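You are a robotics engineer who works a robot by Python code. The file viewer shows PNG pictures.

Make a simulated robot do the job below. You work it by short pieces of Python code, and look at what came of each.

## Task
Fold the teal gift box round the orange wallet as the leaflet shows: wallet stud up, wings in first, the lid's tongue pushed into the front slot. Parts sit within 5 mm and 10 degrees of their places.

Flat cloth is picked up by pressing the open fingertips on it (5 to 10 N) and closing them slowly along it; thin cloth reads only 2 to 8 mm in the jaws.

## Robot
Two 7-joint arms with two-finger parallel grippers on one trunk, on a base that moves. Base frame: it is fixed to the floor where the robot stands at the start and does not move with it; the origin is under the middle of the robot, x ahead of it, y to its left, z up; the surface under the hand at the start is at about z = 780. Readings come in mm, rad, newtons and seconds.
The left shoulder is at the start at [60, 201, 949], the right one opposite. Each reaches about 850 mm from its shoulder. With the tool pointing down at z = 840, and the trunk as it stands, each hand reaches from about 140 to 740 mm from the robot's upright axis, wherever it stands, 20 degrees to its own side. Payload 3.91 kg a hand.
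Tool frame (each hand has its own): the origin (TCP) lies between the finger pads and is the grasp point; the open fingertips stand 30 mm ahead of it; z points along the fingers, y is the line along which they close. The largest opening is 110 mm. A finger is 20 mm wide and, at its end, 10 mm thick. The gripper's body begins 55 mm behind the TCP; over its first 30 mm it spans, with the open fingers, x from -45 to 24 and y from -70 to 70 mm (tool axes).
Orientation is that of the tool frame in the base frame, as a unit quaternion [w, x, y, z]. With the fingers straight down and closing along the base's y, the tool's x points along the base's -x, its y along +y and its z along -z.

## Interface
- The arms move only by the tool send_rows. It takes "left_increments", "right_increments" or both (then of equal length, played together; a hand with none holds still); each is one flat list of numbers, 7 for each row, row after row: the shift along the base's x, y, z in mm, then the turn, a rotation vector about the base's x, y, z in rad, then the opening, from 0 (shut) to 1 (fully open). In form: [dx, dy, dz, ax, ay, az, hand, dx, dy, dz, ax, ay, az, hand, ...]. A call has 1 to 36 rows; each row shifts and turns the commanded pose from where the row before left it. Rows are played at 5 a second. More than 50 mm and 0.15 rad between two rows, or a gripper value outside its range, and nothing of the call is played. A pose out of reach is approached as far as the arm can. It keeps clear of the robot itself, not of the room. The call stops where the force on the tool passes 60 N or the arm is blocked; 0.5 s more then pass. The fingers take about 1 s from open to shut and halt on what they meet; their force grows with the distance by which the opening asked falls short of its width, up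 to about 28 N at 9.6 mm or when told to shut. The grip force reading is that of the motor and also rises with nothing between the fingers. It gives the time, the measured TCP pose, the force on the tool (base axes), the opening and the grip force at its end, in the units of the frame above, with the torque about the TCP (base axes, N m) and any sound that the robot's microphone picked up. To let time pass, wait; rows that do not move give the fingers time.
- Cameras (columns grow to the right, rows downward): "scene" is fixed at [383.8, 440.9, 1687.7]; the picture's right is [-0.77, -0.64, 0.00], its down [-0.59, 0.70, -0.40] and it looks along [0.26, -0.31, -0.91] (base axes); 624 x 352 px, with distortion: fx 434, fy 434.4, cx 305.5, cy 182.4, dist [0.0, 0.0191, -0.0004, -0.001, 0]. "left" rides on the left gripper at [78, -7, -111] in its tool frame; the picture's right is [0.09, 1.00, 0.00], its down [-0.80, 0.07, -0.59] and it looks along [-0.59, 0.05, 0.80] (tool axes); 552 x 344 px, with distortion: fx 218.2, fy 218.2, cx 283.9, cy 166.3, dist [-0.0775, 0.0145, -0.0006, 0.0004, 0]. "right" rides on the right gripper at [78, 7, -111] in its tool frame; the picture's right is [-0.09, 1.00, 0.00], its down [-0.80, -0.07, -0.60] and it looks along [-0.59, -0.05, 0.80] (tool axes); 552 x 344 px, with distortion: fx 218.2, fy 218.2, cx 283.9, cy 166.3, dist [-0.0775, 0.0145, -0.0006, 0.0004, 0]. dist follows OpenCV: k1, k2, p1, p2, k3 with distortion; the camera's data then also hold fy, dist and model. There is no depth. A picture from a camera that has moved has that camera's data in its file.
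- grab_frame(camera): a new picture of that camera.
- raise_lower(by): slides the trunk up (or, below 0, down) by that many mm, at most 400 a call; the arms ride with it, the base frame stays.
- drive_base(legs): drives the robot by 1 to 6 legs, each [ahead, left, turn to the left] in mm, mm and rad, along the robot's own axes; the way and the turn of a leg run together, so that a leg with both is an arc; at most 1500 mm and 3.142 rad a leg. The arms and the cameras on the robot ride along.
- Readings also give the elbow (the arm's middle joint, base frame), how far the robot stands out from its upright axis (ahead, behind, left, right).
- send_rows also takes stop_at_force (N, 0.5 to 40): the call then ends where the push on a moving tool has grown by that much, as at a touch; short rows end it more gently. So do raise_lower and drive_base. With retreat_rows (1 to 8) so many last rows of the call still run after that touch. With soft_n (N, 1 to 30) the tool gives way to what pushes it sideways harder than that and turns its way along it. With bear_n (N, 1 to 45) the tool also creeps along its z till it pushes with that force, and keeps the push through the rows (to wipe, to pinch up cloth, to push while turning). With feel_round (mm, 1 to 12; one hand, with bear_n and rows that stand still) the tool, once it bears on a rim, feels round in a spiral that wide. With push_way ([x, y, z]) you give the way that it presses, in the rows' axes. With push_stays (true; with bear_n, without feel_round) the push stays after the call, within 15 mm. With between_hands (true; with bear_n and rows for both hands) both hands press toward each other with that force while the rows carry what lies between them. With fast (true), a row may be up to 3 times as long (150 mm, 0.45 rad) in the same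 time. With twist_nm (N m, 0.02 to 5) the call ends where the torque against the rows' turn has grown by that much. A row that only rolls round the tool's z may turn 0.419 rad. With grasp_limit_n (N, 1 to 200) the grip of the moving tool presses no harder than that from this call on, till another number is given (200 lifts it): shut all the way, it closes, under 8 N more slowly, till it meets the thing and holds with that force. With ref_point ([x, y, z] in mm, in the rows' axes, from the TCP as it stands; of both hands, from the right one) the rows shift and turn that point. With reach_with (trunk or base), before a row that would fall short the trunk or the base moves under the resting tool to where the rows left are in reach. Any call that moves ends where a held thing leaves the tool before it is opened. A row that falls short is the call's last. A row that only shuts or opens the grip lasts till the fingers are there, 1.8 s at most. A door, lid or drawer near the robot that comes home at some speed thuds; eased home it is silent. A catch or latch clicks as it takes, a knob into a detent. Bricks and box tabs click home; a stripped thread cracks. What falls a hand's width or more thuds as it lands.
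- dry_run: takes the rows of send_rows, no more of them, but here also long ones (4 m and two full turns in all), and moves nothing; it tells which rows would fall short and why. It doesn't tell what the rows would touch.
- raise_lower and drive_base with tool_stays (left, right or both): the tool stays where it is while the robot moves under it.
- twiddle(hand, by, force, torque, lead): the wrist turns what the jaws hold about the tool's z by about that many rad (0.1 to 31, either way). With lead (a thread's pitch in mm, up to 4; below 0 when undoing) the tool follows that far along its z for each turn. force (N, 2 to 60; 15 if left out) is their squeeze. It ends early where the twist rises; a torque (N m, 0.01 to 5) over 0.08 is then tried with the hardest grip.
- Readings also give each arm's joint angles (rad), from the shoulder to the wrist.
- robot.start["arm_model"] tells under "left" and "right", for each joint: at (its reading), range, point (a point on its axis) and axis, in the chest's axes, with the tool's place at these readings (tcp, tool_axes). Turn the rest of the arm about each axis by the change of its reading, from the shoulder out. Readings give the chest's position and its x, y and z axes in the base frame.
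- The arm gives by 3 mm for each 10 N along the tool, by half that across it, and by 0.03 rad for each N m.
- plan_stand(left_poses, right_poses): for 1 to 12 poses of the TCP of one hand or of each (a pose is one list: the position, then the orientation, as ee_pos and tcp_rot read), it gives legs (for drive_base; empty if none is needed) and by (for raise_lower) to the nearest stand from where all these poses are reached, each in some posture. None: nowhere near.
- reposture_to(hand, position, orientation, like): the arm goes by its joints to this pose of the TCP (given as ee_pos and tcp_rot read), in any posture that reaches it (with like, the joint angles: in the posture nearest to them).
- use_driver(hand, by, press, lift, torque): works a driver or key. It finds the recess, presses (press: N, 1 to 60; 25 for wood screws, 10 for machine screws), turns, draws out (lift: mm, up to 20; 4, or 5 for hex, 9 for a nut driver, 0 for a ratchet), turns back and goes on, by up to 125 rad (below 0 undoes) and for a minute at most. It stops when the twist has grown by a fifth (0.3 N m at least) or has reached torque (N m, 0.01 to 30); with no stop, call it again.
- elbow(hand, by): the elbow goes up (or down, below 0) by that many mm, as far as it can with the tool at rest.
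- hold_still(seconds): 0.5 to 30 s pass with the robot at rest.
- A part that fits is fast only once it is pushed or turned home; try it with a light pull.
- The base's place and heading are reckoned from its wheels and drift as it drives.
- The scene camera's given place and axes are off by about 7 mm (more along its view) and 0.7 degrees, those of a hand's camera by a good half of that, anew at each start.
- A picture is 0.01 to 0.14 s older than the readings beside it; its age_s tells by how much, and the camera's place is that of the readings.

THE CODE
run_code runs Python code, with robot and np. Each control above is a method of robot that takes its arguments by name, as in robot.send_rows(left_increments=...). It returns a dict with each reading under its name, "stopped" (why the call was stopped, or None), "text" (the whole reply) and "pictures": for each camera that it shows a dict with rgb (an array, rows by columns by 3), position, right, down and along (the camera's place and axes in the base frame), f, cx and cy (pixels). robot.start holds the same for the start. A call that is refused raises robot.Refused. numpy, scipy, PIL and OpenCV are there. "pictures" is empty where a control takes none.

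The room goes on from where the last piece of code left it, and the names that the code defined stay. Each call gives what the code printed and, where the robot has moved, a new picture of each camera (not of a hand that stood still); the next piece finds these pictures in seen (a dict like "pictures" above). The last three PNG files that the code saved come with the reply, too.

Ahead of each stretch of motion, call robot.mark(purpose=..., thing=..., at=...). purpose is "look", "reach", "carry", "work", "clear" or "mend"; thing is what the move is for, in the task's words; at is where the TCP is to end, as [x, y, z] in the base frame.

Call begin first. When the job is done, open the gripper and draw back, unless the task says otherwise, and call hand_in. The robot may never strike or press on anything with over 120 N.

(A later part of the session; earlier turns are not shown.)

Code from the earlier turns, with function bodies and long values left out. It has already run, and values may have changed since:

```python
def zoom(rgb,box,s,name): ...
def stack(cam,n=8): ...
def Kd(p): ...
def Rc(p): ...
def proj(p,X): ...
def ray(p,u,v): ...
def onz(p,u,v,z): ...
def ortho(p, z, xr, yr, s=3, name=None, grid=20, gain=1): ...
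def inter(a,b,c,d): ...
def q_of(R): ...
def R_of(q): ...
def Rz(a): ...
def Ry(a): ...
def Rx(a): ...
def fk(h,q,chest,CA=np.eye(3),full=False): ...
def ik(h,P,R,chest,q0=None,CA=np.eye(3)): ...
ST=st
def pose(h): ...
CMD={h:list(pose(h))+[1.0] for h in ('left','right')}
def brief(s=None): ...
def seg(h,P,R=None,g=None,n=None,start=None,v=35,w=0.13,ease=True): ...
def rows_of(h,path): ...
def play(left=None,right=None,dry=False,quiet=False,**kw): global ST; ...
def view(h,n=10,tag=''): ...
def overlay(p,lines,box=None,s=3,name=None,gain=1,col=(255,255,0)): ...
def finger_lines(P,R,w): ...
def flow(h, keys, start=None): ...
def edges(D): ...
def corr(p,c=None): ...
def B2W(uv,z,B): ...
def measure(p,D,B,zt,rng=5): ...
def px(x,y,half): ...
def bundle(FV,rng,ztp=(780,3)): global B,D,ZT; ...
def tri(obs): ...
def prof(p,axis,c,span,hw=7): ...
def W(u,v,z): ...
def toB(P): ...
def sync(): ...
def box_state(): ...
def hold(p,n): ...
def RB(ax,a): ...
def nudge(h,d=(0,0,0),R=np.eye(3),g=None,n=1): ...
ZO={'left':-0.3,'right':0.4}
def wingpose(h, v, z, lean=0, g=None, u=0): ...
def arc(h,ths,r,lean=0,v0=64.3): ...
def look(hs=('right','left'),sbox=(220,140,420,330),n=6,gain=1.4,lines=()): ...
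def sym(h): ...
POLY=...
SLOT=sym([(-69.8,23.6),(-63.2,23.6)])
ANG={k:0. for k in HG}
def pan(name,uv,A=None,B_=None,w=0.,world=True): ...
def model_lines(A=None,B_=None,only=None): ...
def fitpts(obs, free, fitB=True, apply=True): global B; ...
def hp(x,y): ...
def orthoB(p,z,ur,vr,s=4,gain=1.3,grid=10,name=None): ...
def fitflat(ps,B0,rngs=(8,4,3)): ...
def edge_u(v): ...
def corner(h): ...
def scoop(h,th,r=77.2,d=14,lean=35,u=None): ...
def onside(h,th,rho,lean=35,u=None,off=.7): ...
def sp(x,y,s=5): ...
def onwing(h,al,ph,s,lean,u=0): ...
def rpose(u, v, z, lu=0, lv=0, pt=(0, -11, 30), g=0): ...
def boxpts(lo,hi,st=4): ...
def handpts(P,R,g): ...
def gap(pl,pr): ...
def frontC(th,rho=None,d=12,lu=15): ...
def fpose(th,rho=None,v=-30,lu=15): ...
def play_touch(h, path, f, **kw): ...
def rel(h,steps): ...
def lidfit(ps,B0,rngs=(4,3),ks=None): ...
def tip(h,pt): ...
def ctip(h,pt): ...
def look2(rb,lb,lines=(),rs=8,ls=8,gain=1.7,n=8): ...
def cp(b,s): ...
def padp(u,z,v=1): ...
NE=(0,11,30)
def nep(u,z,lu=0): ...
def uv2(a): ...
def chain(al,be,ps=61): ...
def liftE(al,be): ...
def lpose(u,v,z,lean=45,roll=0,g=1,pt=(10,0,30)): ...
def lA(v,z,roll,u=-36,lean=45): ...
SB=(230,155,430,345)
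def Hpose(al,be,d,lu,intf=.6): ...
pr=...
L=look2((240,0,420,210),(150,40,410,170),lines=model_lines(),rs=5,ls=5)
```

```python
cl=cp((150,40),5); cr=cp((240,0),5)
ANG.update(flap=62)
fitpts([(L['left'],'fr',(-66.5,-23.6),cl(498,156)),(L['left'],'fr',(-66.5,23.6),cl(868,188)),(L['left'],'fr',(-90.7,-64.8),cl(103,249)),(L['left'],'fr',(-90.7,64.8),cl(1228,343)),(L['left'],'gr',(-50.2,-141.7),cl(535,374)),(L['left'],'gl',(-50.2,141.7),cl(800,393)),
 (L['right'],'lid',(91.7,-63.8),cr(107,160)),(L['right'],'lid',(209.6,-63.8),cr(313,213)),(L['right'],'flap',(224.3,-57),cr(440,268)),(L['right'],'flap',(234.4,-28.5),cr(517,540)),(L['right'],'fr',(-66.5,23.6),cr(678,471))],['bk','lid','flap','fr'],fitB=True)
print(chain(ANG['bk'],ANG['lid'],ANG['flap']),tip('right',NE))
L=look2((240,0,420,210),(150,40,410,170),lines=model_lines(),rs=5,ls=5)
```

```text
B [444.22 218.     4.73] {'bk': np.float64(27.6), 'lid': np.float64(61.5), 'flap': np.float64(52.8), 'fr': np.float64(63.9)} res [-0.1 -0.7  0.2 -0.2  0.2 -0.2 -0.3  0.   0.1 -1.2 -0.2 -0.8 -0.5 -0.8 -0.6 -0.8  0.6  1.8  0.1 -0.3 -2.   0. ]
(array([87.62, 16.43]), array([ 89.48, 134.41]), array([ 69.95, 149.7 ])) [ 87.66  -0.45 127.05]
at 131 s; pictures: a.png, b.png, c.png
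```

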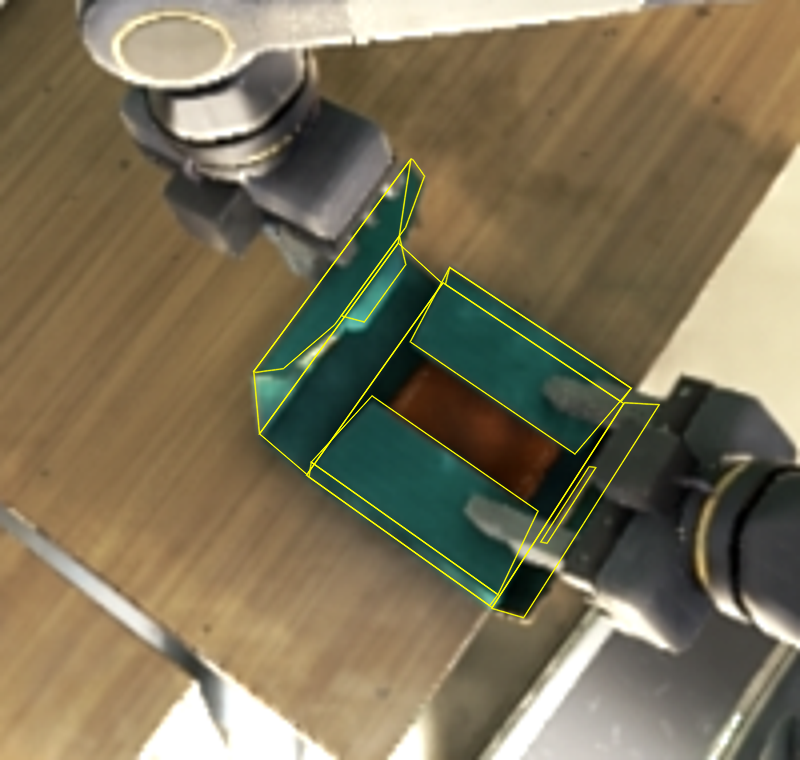

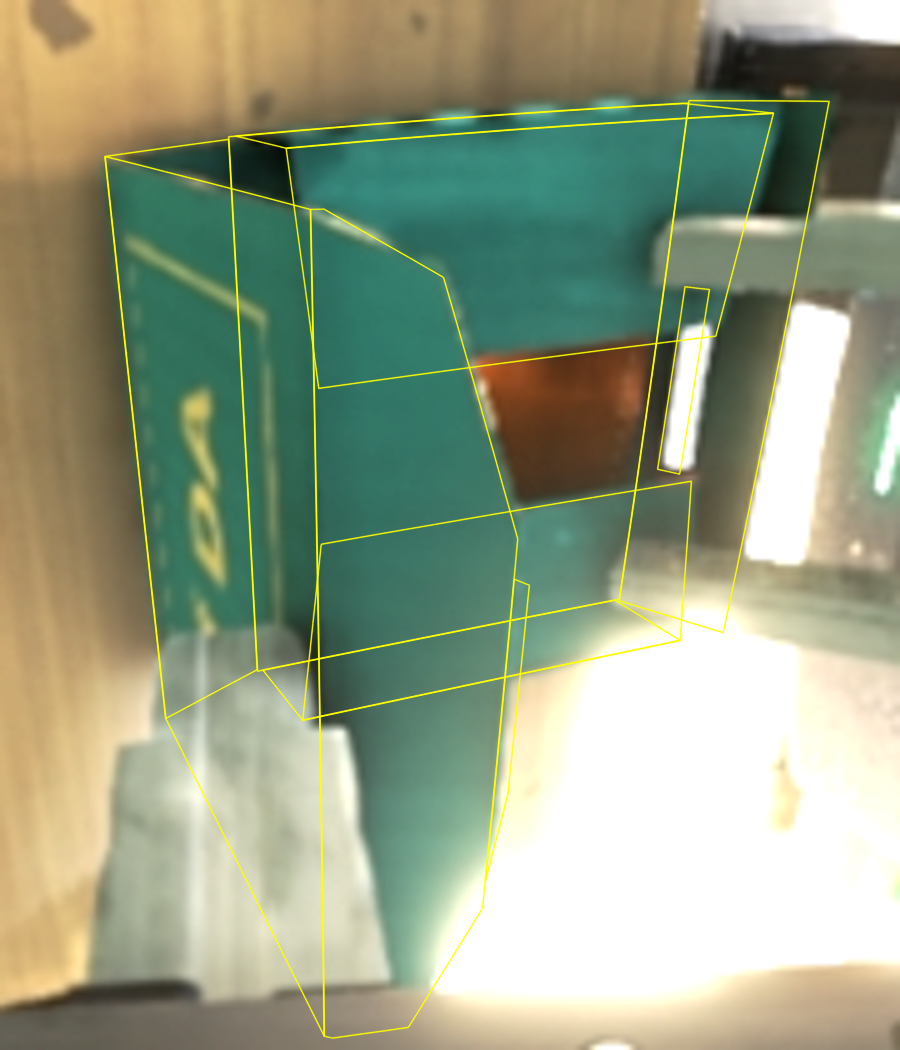

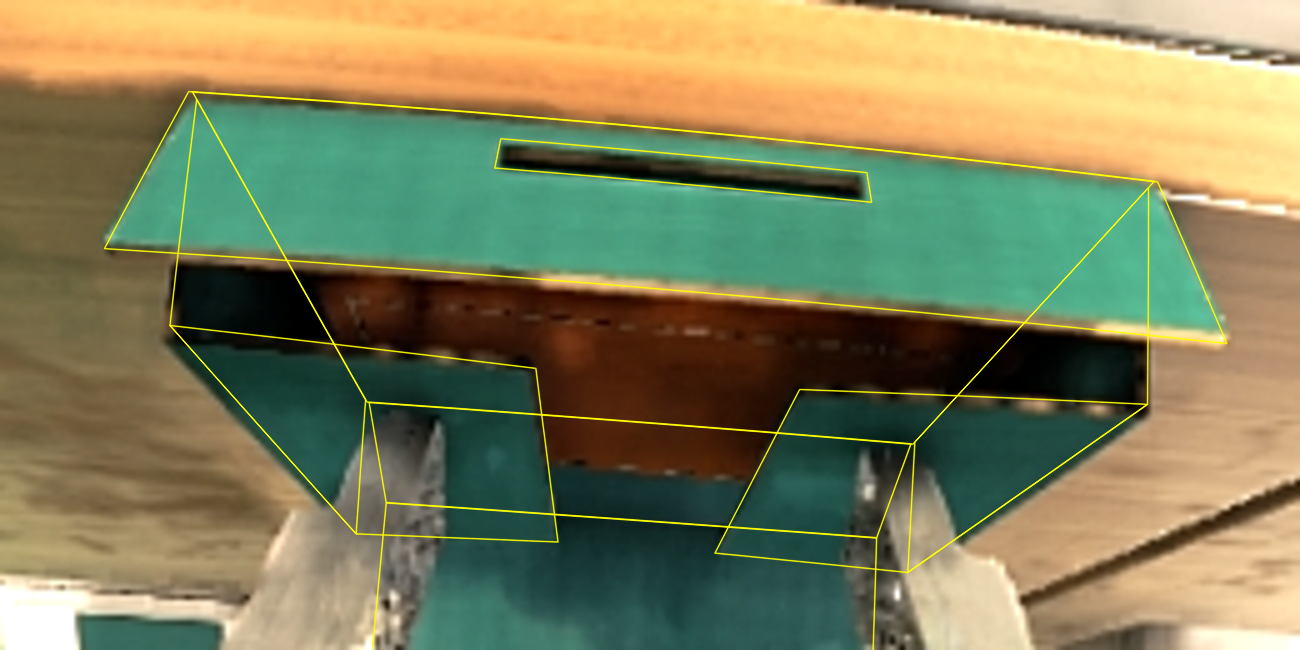

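```python
ANG.update(flap=61)
def lidpose(al,be,s,lu,w=0,v=0):
    # near finger's rounded outer corner on the lid's outer face, s from the lid crease
    J,H,K=chain(al,be); e=al+be; C=J+s*uv2(e)+5.65*uv2(e-90)
    return rpose(C[0],v+2.5,C[1]-.6,lu,0,(0,w/2+6,25),w/110)
a=lidpose(22,58,72,-22)
pr=seg('right',a[0],a[1],n=5)
print(toB(a[0]+a[1]@np.array(NE,float)))
play(right=pr,dry=True)
robot.mark(purpose='work',thing='lid',at=[float(x) for x in pr[-1][0]])
s=play(right=pr,stop_at_force=4.5)
ANG.update(bk=22,lid=58)
L=look(lines=model_lines(),sbox=SB)
print(tip('right',NE))
```

```text
[100.57   2.5   80.57]
every row is in reach
t 133.1 stopped None
left [397.2 214.2 840.9] err [ 0.3  -0.17  0.88] [0.16 0.3  0.01] F [0.2, -0.2, 1.2] M [0.01, -0.03, 0.01] w 62.5 gf 0.1
right [566.9 231.  883.2] err [ 1.3   0.44 -0.7 ] [-0.33  0.02  0.37] F [0.6, -0.3, 1.1] M [0.03, 0.0, -0.01] w 0.0 gf 21.5
  | right joints allow a turn about the tool's z of: [4.363, -2.269]
[101.88   2.56  79.89]
at 133 s; pictures: scene, right, a.png, b.png, c.png
```

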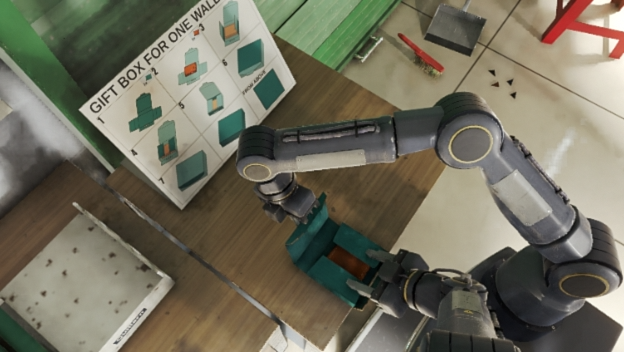

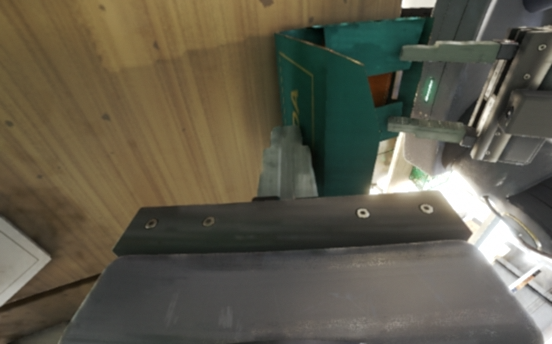

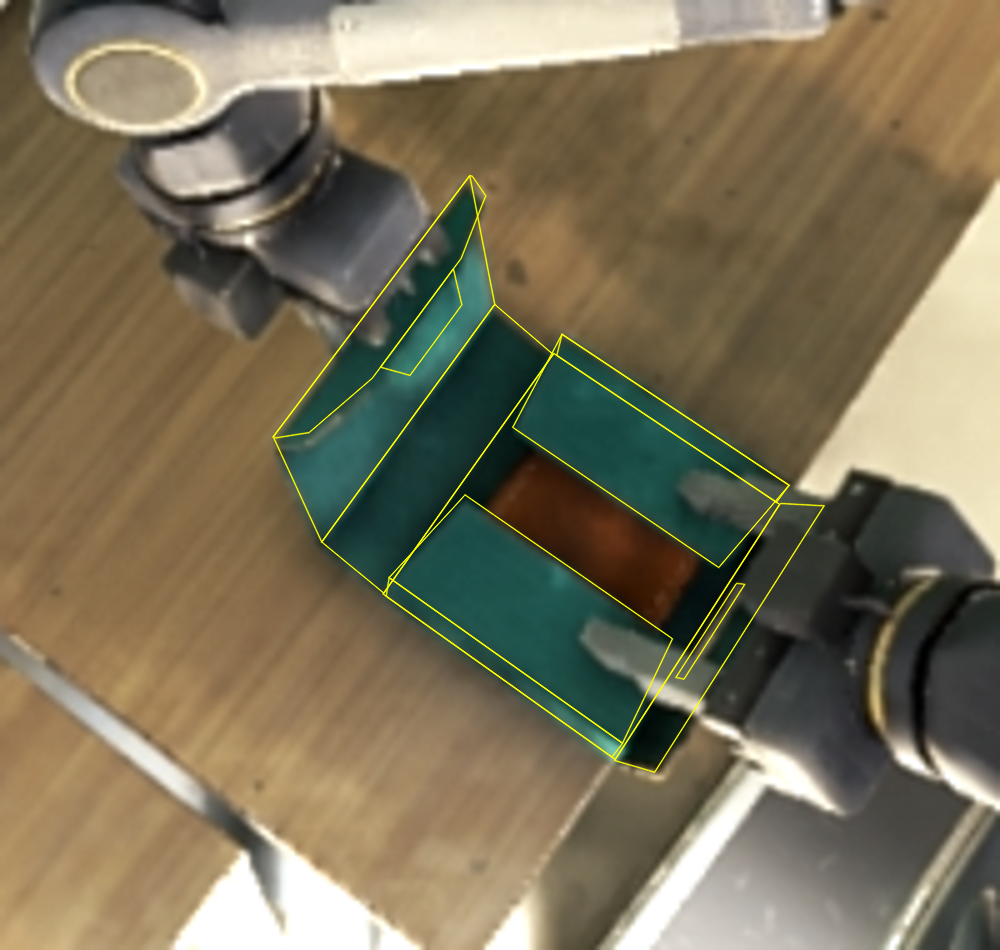

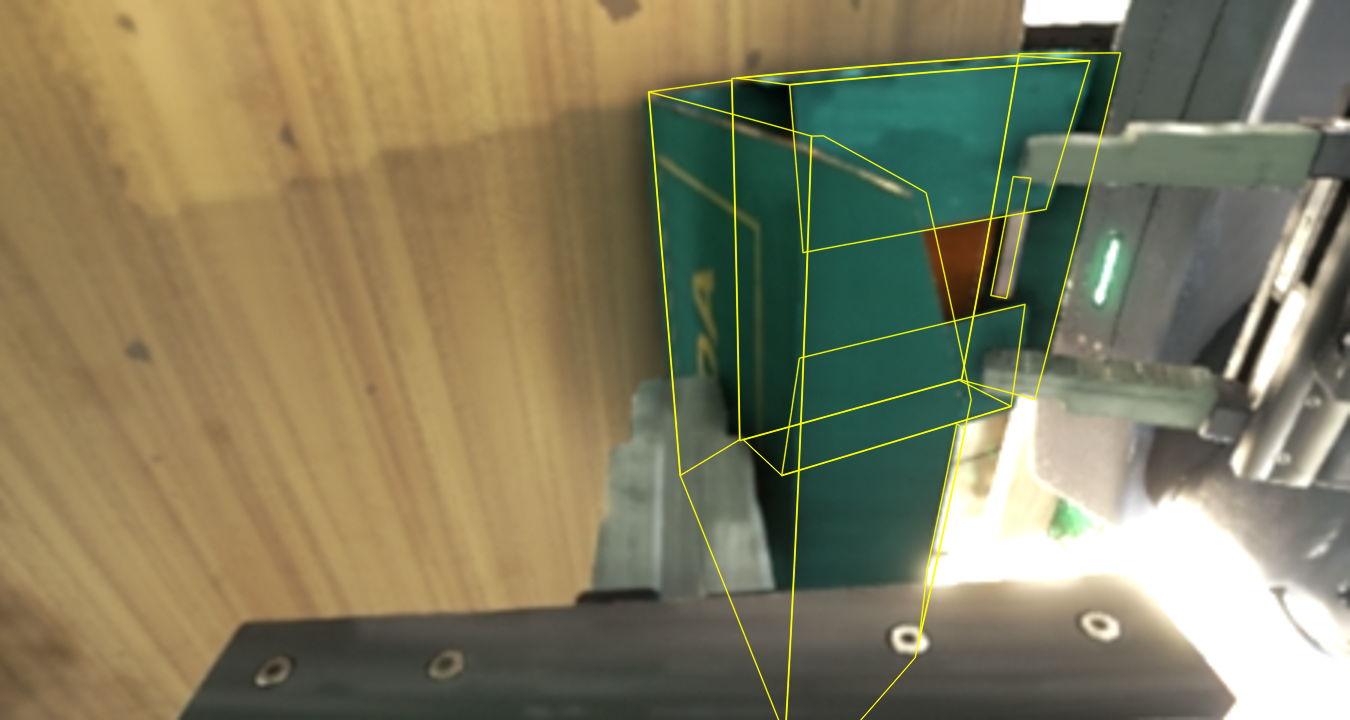

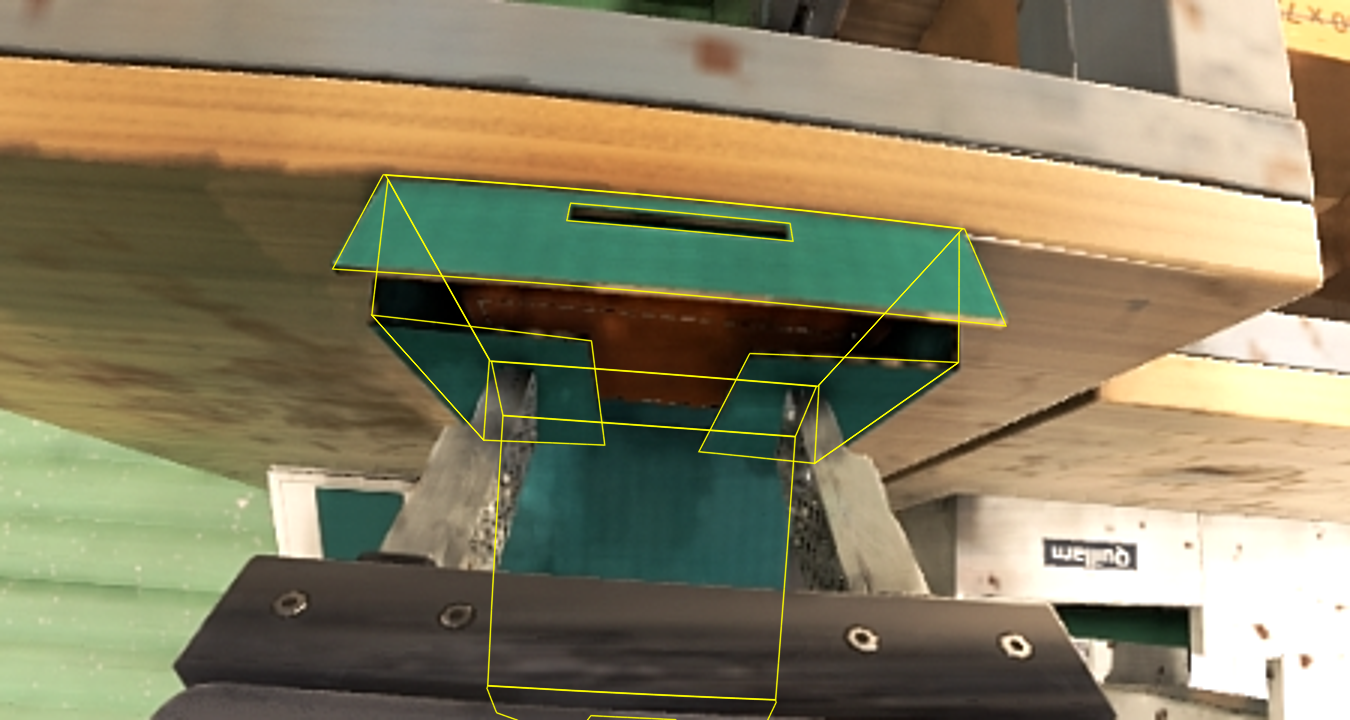

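```python
qs=[(28,58,71.5,12),(36,58,71,26),(46,57,70.5,40),(56,56,70,54),(66,55,69.5,68),(75,53,69,68),(83,51,68.5,68),(88,50,68.5,68),(90,49,68.5,68)]
pr=[lidpose(al,be,s_,-22,w) for al,be,s_,w in qs]
for p in pr: print(toB(p[0]).round(1))
print(gap([CMD['left']],pr))
play(right=pr,dry=True)
robot.mark(purpose='work',thing='lid',at=[float(x) for x in pr[-1][0]])
s=play(right=pr)
ANG.update(bk=90,lid=49)
L=look(lines=model_lines(),sbox=SB)
print(tip('right',(0,40,25)))
```

```text
[118.6   2.5 106.3]
[112.6   2.5 108. ]
[104.2   2.5 108.6]
[ 95.4   2.5 106.8]
[ 86.7   2.5 102.5]
[74.6  2.5 99.7]
[64.4  2.5 95.9]
[57.8  2.5 93. ]
[55.8  2.5 92.2]
[119. 109.  97.  85.  72.  62.  53.  47.  45.]
every row is in reach
t 136.1 stopped None
left [397.3 214.1 840.9] err [ 0.4  -0.27  0.88] [0.16 0.3  0.01] F [0.2, -0.5, 1.0] M [0.05, -0.02, 0.02] w 62.5 gf 0.1
right [498.2 226.3 871.9] err [-1.38  1.21  0.07] [-0.1   0.36 -0.09] F [1.0, -0.8, -0.7] M [0.03, -0.01, -0.02] w 68.2 gf 0.1
  | right joints allow a turn about the tool's z of: [4.538, -2.618]
[ 7.98  3.88 84.37]
at 136 s; pictures: scene, right, a.png, b.png, c.png
```

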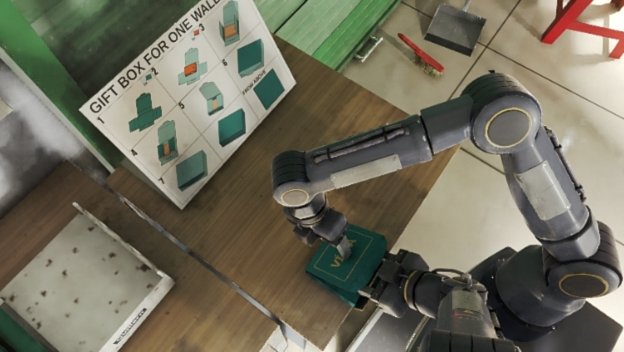

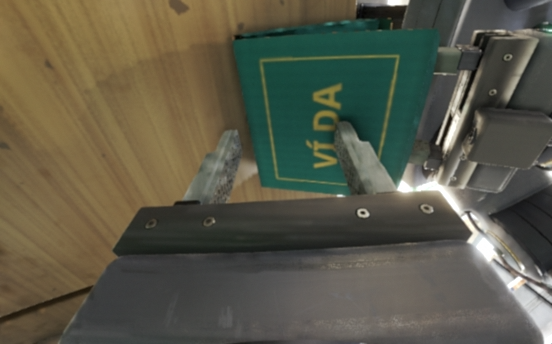

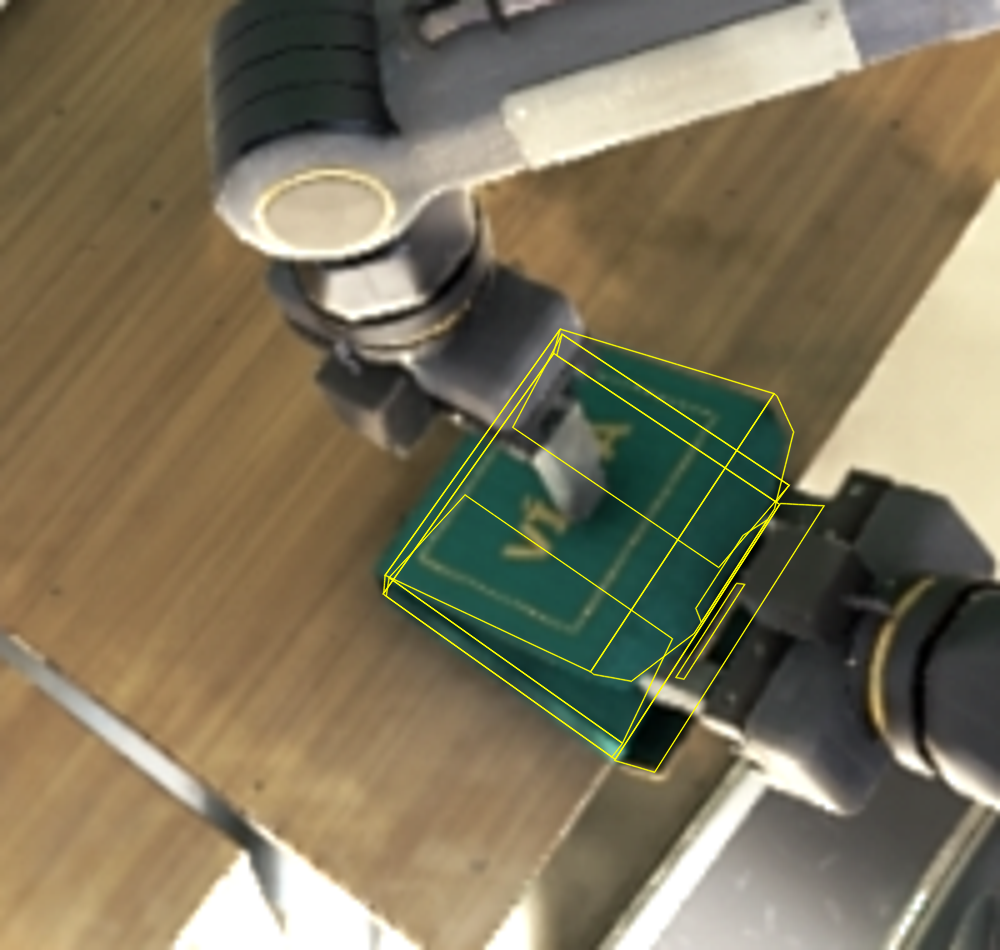

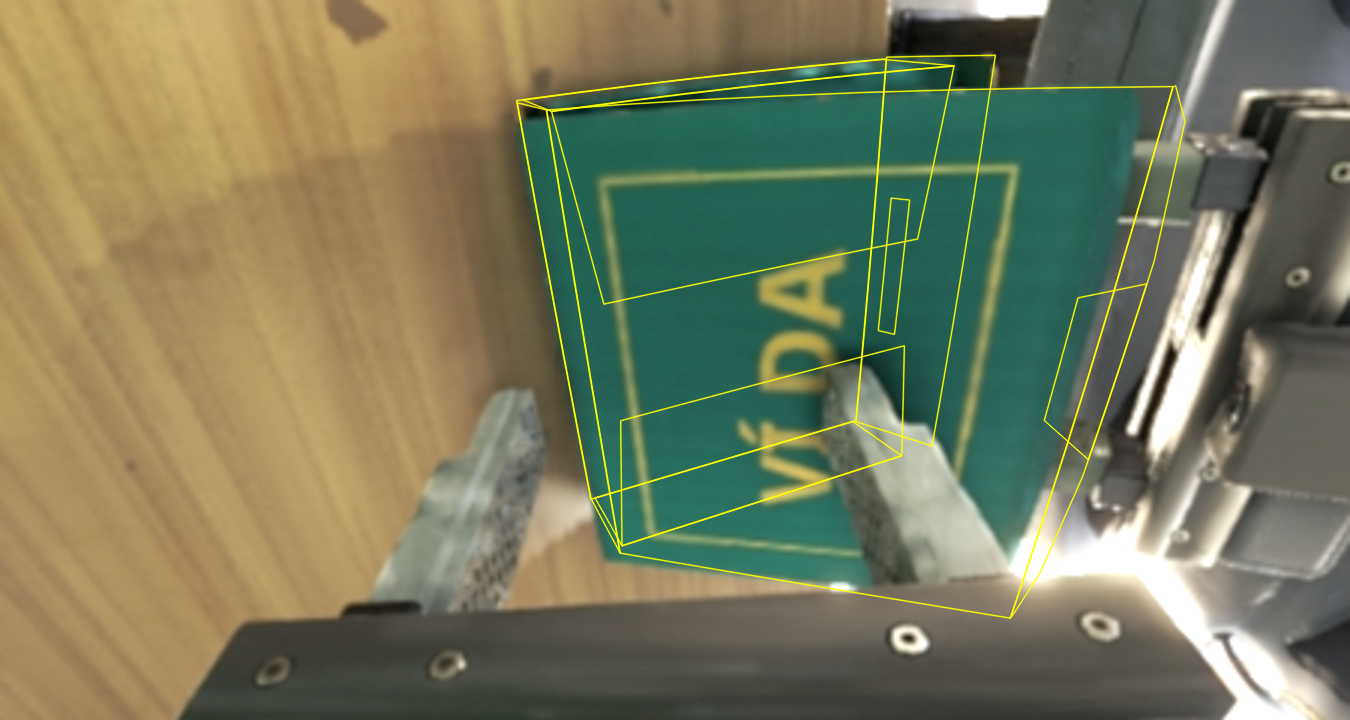

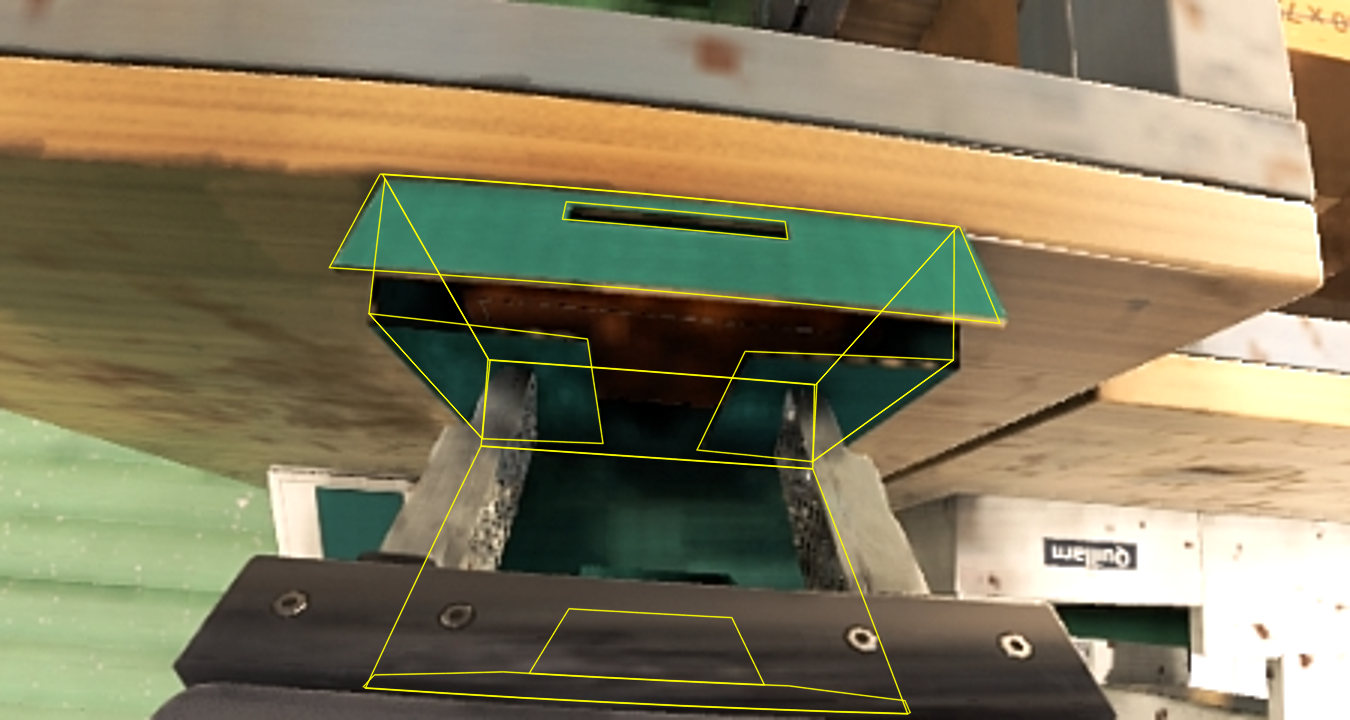

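```python
fitpts([(L['right'],'lid',(91.7,-63.8),hp(523,120)),(L['right'],'lid',(91.7,63.8),hp(606,560)),(L['right'],'lid',(209.6,-63.8),hp(1128,90)),(L['scene'],'lid',(91.7,63.8),sp(376,570))],['bk','lid'],fitB=False)
J,H,K=chain(ANG['bk'],ANG['lid'],ANG['flap']); print(J,H,K)
C=tip('right',(0,40,25))[[0,2]]; e=ANG['bk']+ANG['lid']; print('s',(C-J)@uv2(e),'n',(C-J)@uv2(e-90))
print([edge_u(v) for v in (-60,0,60)])
print(tip('left',(10,-31,30)),tip('left',(10,31,30)))
L=look2((220,5,450,205),(150,40,410,210),lines=model_lines(),rs=5,ls=5,gain=2.2)
print(ST.keys())
```

```text
B [444.22 218.     4.73] {'bk': np.float64(80.9), 'lid': np.float64(63.5)} res [-0.5 -2.4 -0.8 -1.   0.7 -2.5 -0.5 -0.6]
[62.7  34.37] [-33.24 103.07] [-55.64  92.43]
s 73.59878994691647 n 8.795331026594582
[np.float64(-60.050479797083135), np.float64(-59.17213034635075), np.float64(-58.29378089561836)]
[-32.78 -30.79  32.81] [-33.37  31.21  33.01]
dict_keys(['stopped', 'text', 't', 'left_ee_pos', 'left_tcp_rot', 'left_contact_force', 'left_moment', 'left_grip_width', 'left_grasp_force', 'left_joint angles', 'left_elbow', 'right_ee_pos', 'right_tcp_rot', 'right_contact_force', 'right_moment', 'right_grip_width', 'right_grasp_force', 'right_joint angles', 'right_elbow', 'trunk travel left (down, up)', 'robot x, y, heading', 'stands out', 'chest position', 'chest axes', 'pictures', "right joints allow a turn about the tool's z of", 'left_mean force', 'right_mean force', 'stopped in row 3 (right hand)', "left joints allow a turn about the tool's z of", 'stopped in row 8 (left hand)', 'stopped in row 5 (left hand)'])
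at 136 s; pictures: a.png, b.png, c.png
```

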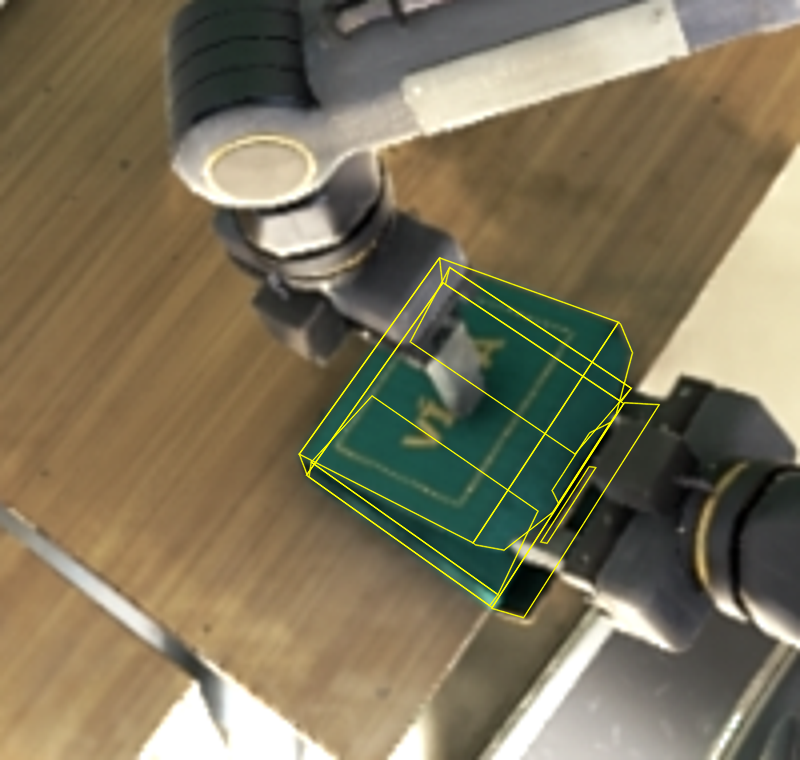

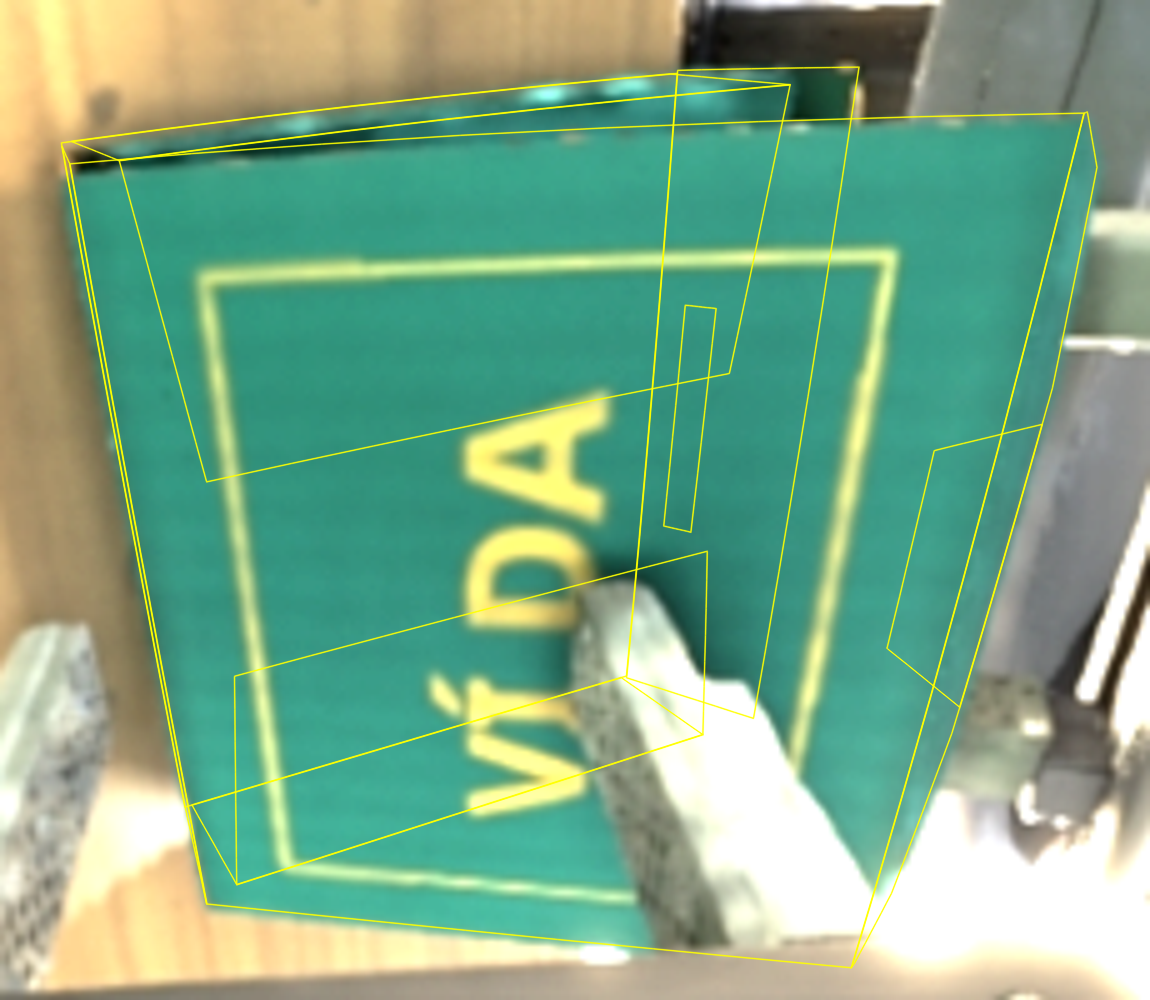

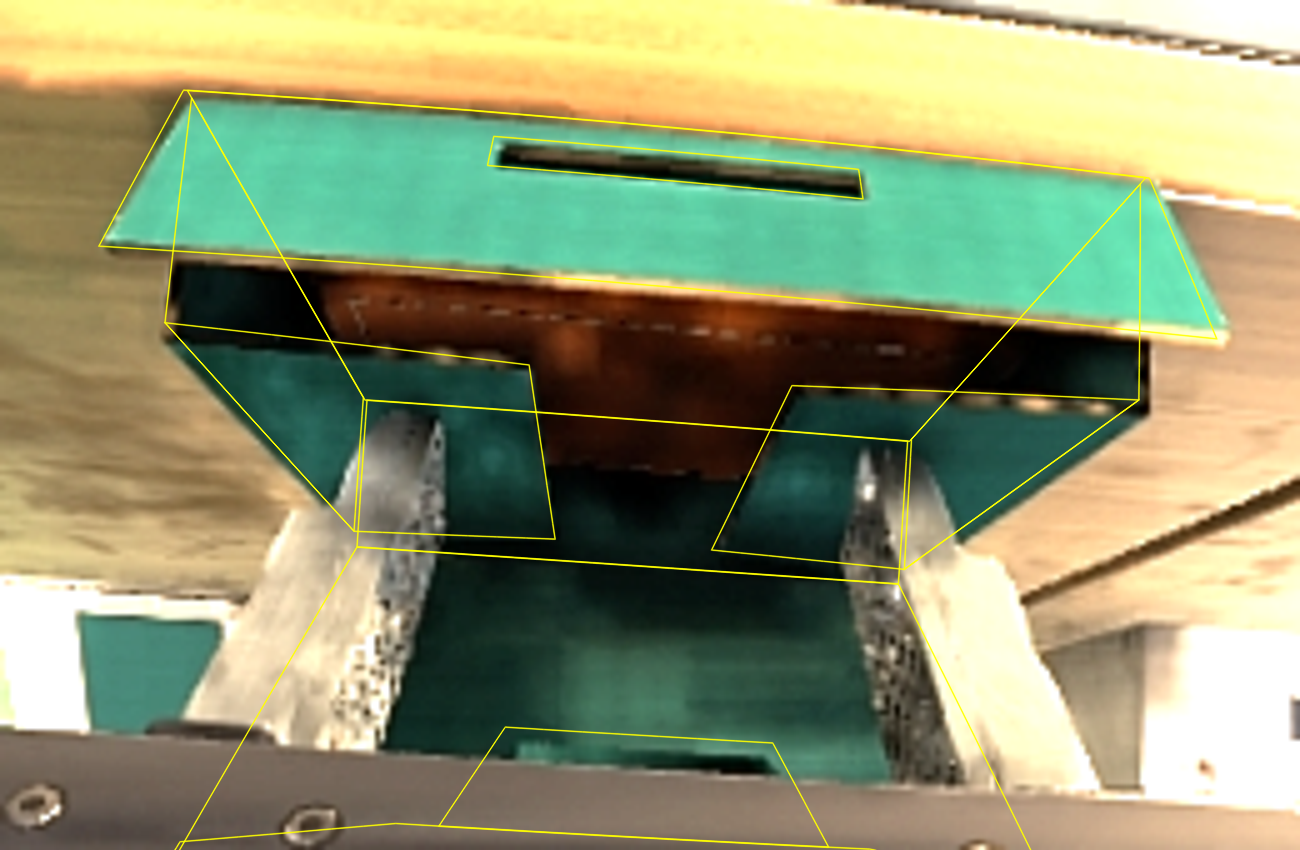

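```python
FE=(-10,0,30)
def fpose(u,z,lean=45,g=1,v=0): return lpose(u,v,z,lean,0,g,FE)
def lidpose2(al,eps,s,lu,w,v=0,off=(1.0,-1.0,0)):
    e=180-eps; J=chain(al,0)[0]; d=np.radians(max(0,e-(180+lu)))
    C=J+s*uv2(e)+(.65+5*np.cos(d)+6*np.sin(d))*uv2(e-90)
    return rpose(C[0]+off[0],v+off[1]+2,C[1]-.6+off[2],lu,0,(0,w/2+6,25),w/110)
print(ctip('left',FE),ZO)
g0=62/110
def K_(r,*a,**k): return (r,*fpose(*a,**k))
pl=flow('left',[K_(1,-19.5,47.5,45,g0),K_(3,-27,56,45,g0),K_(5,-55,58,45,g0),K_(7,-76,48,45,.85),K_(9,-78,28,45,1),K_(11,-68,12,45,1)])
for p in pl: print(toB(p[0]+p[1]@np.array(FE,float)).round(1),toB(p[0]+p[1]@np.array((10,0,30.))).round(1),round(p[2]*110))
play(left=pl,dry=True)
for ln in (50,55,60):
    a=fpose(-60,12,ln); play(left=pl+seg('left',a[0],a[1],1,n=3,start=pl[-1]),dry=True)
print(ST['left_elbow'],ST['left_joint angles'],ST['chest position'],ST['stands out'])
```

```text
[-19.17   0.56  46.24] {'left': 0.1, 'right': 0.6}
[-19.5   0.   47.6] [-33.6   0.   33.5] 62
[-21.9  -0.1  51.9] [-36.   -0.1  37.8] 62
[-27.    0.   56.1] [-41.1   0.   42. ] 62
[-39.5   0.   57.5] [-53.6   0.   43.4] 62
[-55.   -0.   58.1] [-69.1  -0.   44. ] 62
[-68.   -0.   54.8] [-82.2  -0.   40.6] 78
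[-76.   -0.   48.1] [-90.1  -0.   34. ] 94
[-77.5  -0.   38.7] [-91.6  -0.   24.5] 102
[-78.   -0.   28.1] [-92.1  -0.   14. ] 110
[-75.   -0.   19.6] [-89.1  -0.    5.5] 110
[-68.   -0.   12.1] [-82.1  -0.   -2. ] 110
every row is in reach
every row is in reach
every row is in reach
left hand would fall short: row 14 (row 14: the arm would meet the robot's body; short by 3.0 mm and 0.07 rad; the last pose is in reach with the trunk moved by -50.0 mm; with reach_with the robot looks for a place from which the rows are in reach)
[259.4, 352.4, 1258.0] [-0.834, 0.606, 0.194, 2.426, -1.646, 0.967, 2.51] [72.5, 189.2, 949.2] [568.0, 287.0, 299.0, 291.0]
at 136 s; pictures: scene
```

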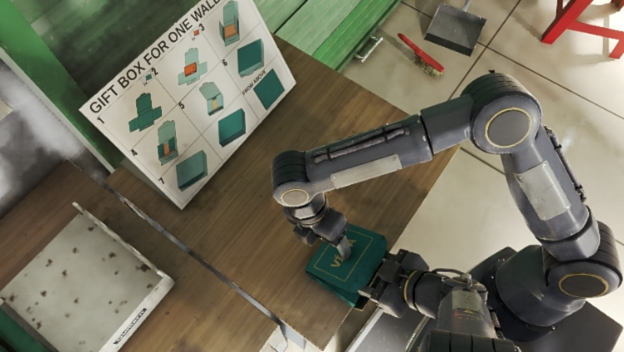

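```python
pl=flow('left',[K_(1,-21.5,48.3,45,g0),K_(3,-29,55.5,45,g0),K_(5,-55,58,45,g0),K_(7,-76,48,45,.85),K_(9,-78,28,47,1),K_(11,-68,13,50,1)])
a=lidpose2(88,26,72.5,-24,72)
st=[CMD['right'][0],CMD['right'][1],CMD['right'][2]]
pr=[st]*4+seg('right',a[0],a[1],a[2],n=7,start=[st[0],st[1],a[2]])
print(gap(pl,pr)); play(left=pl,right=pr,dry=True)
robot.mark(purpose='reach',thing='front wall',at=[float(x) for x in pl[-1][0]])
s=play(left=pl,right=pr)
ANG.update(bk=88,lid=66,wl=89,wr=89,gl=84,gr=84)
L=look2((200,0,480,225),(130,60,430,230),lines=model_lines(),rs=4,ls=4,gain=1.8)
print(tip('right',(0,42,25)),tip('right',(0,-36,30)),tip('left',FE))
```

```text
[44. 44. 45. 53. 62. 75. 85. 90. 95. 95. 92.]
every row is in reach
t 138.8 stopped None
left [342.2 209.7 809. ] err [-4.94 -0.26  4.64] [ 0.38  0.17 -0.13] F [-15.4, -1.4, 8.3] M [0.17, -0.09, 0.06] w 110.1 gf 0.0
right [490.8 223.7 859.3] err [1.48 0.96 2.27] [ 0.16 -0.9   0.13] F [8.2, 1.4, 2.7] M [0.03, -0.32, -0.01] w 73.5 gf 3.1
  | left joints allow a turn about the tool's z of: [5.934, 0.0]
  | right joints allow a turn about the tool's z of: [4.363, -2.618]
[-1.55  1.74 73.14] [68.24  1.95 37.95] [-72.97   0.16  17.67]
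at 139 s; pictures: scene, right, left, a.png, b.png, c.png
```

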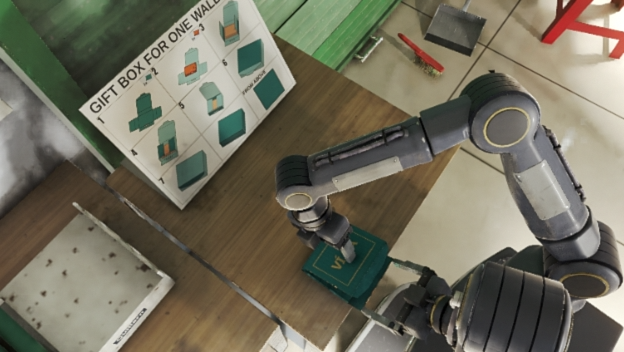

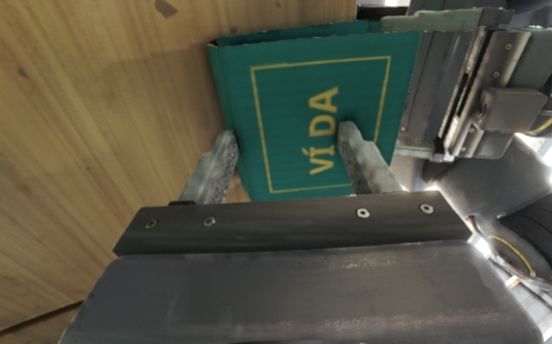

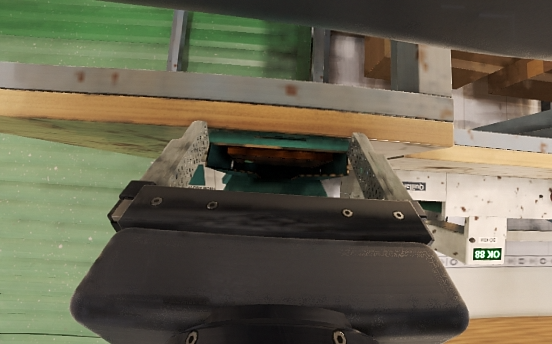

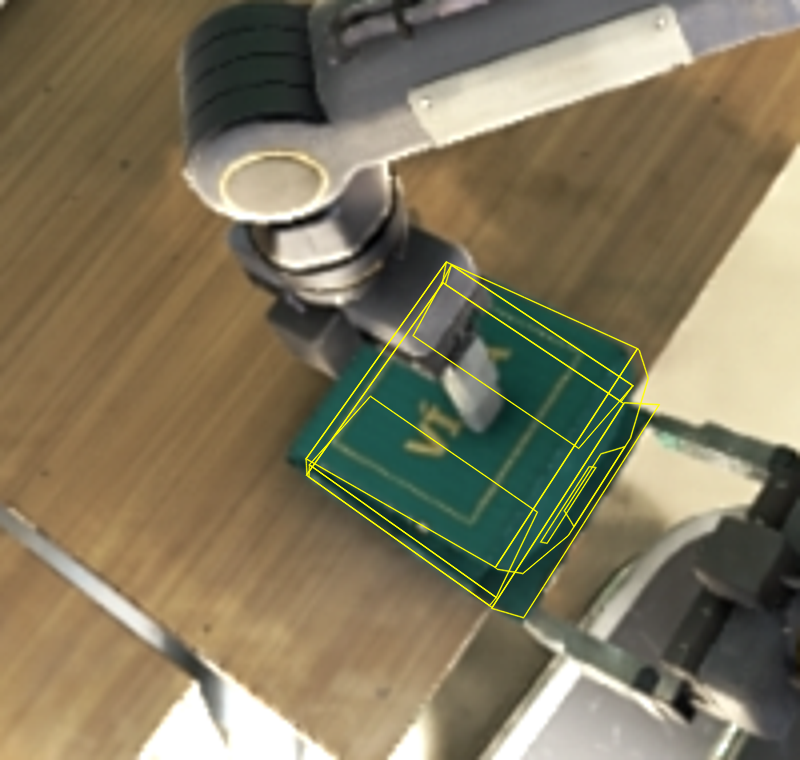

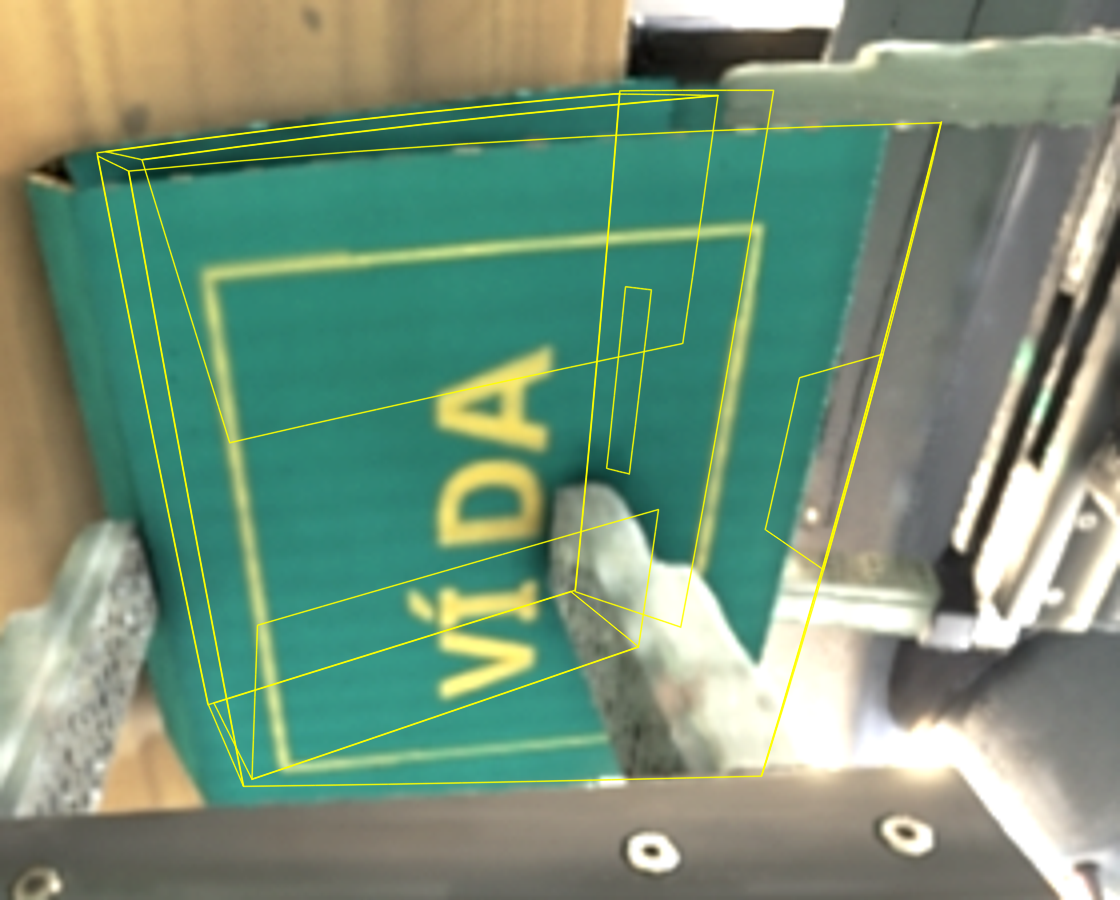

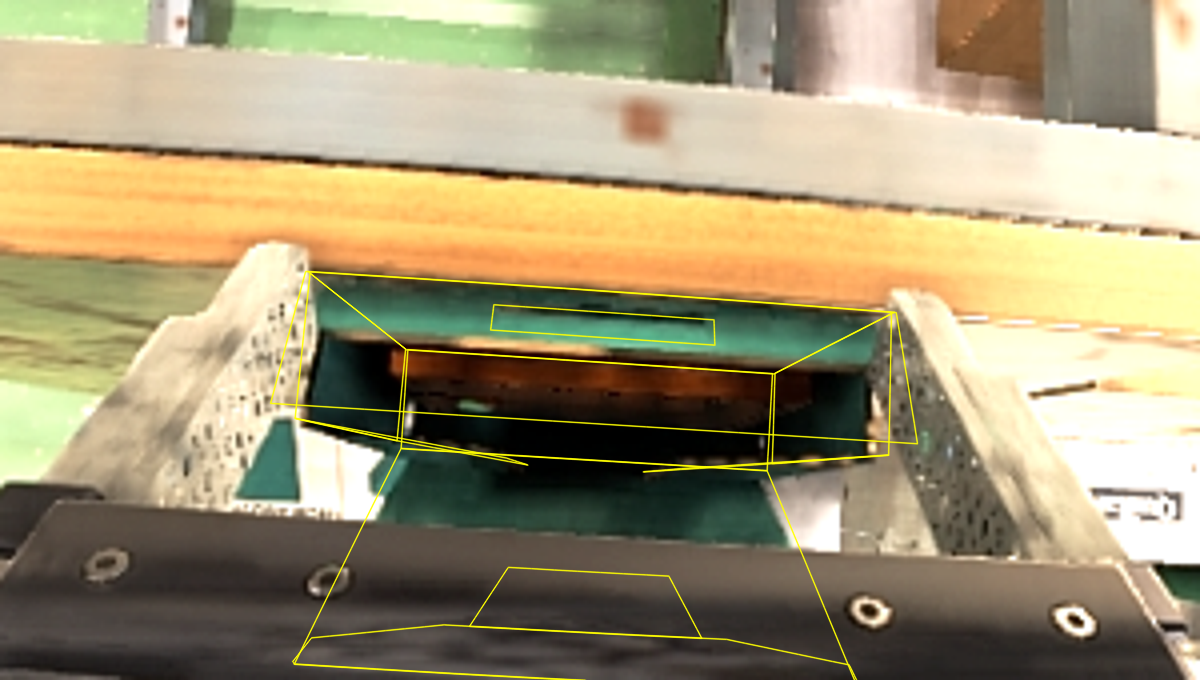

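```python
pl=[fpose(-75,16,50),fpose(-80,17,50),fpose(-84,16,50)]
play(left=pl,dry=True)
robot.mark(purpose='mend',thing='front wall',at=[float(x) for x in pl[-1][0]])
s=play(left=pl)
print(s['text'][-600:])
L=look2((200,0,480,225),(130,60,430,230),lines=model_lines(),rs=4,ls=4,gain=1.8)
print(tip('right',(0,42,25)),tip('right',(0,-36,30)),tip('left',FE))
```

```text
every row is in reach
t 139.9 stopped None
left [332.7 208.5 809.2] err [ 1.51 -0.14  1.84] [ 0.02  0.15 -0.17] F [-0.3, -0.2, 1.3] M [-0.04, -0.01, 0.0] w 110.2 gf 0.0
right [486.5 222.3 856.9] err [-2.82 -0.44 -0.13] [0.09 0.02 0.38] F [1.5, 1.1, 0.5] M [0.02, 0.0, -0.04] w 72.3 gf 0.2
  | left joints allow a turn about the tool's z of: [1.047, 0.0]
[486.5, 222.3, 856.9]
right_tcp_rot: [0.153, 0.722, -0.66, -0.141]
right_contact_force: [1.5, 1.1, 0.5]
right_moment: [0.02, 0.0, -0.04]
right_grip_width: 72.3
right_grasp_force: 0.2
right_joint angles: [-0.326, 0.946, 0.351, 1.342, -0.33, 1.477, -0.831]
right_elbow: [389.7, 4.4, 1166.6]
left joints allow a turn about the tool's z of: [1.047, 0.0]
trunk travel left (down, up): [-393.0, 197.0]
robot x, y, heading: [70.8, 188.0, 0.002]
stands out: [564.0, 287.0, 296.0, 291.0]
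chest position: [71.0, 189.0, 949.7]
chest axes: [[1.0, 0.0025, -0.0017], [-0.0025, 1.0, 0.0002], [0.0017, -0.0002, 1.0]]
[-6.04  0.48 71.52] [63.17  1.   35.21] [-82.54  -0.34  17.86]
at 140 s; pictures: scene, right, left, a.png, b.png, c.png
```

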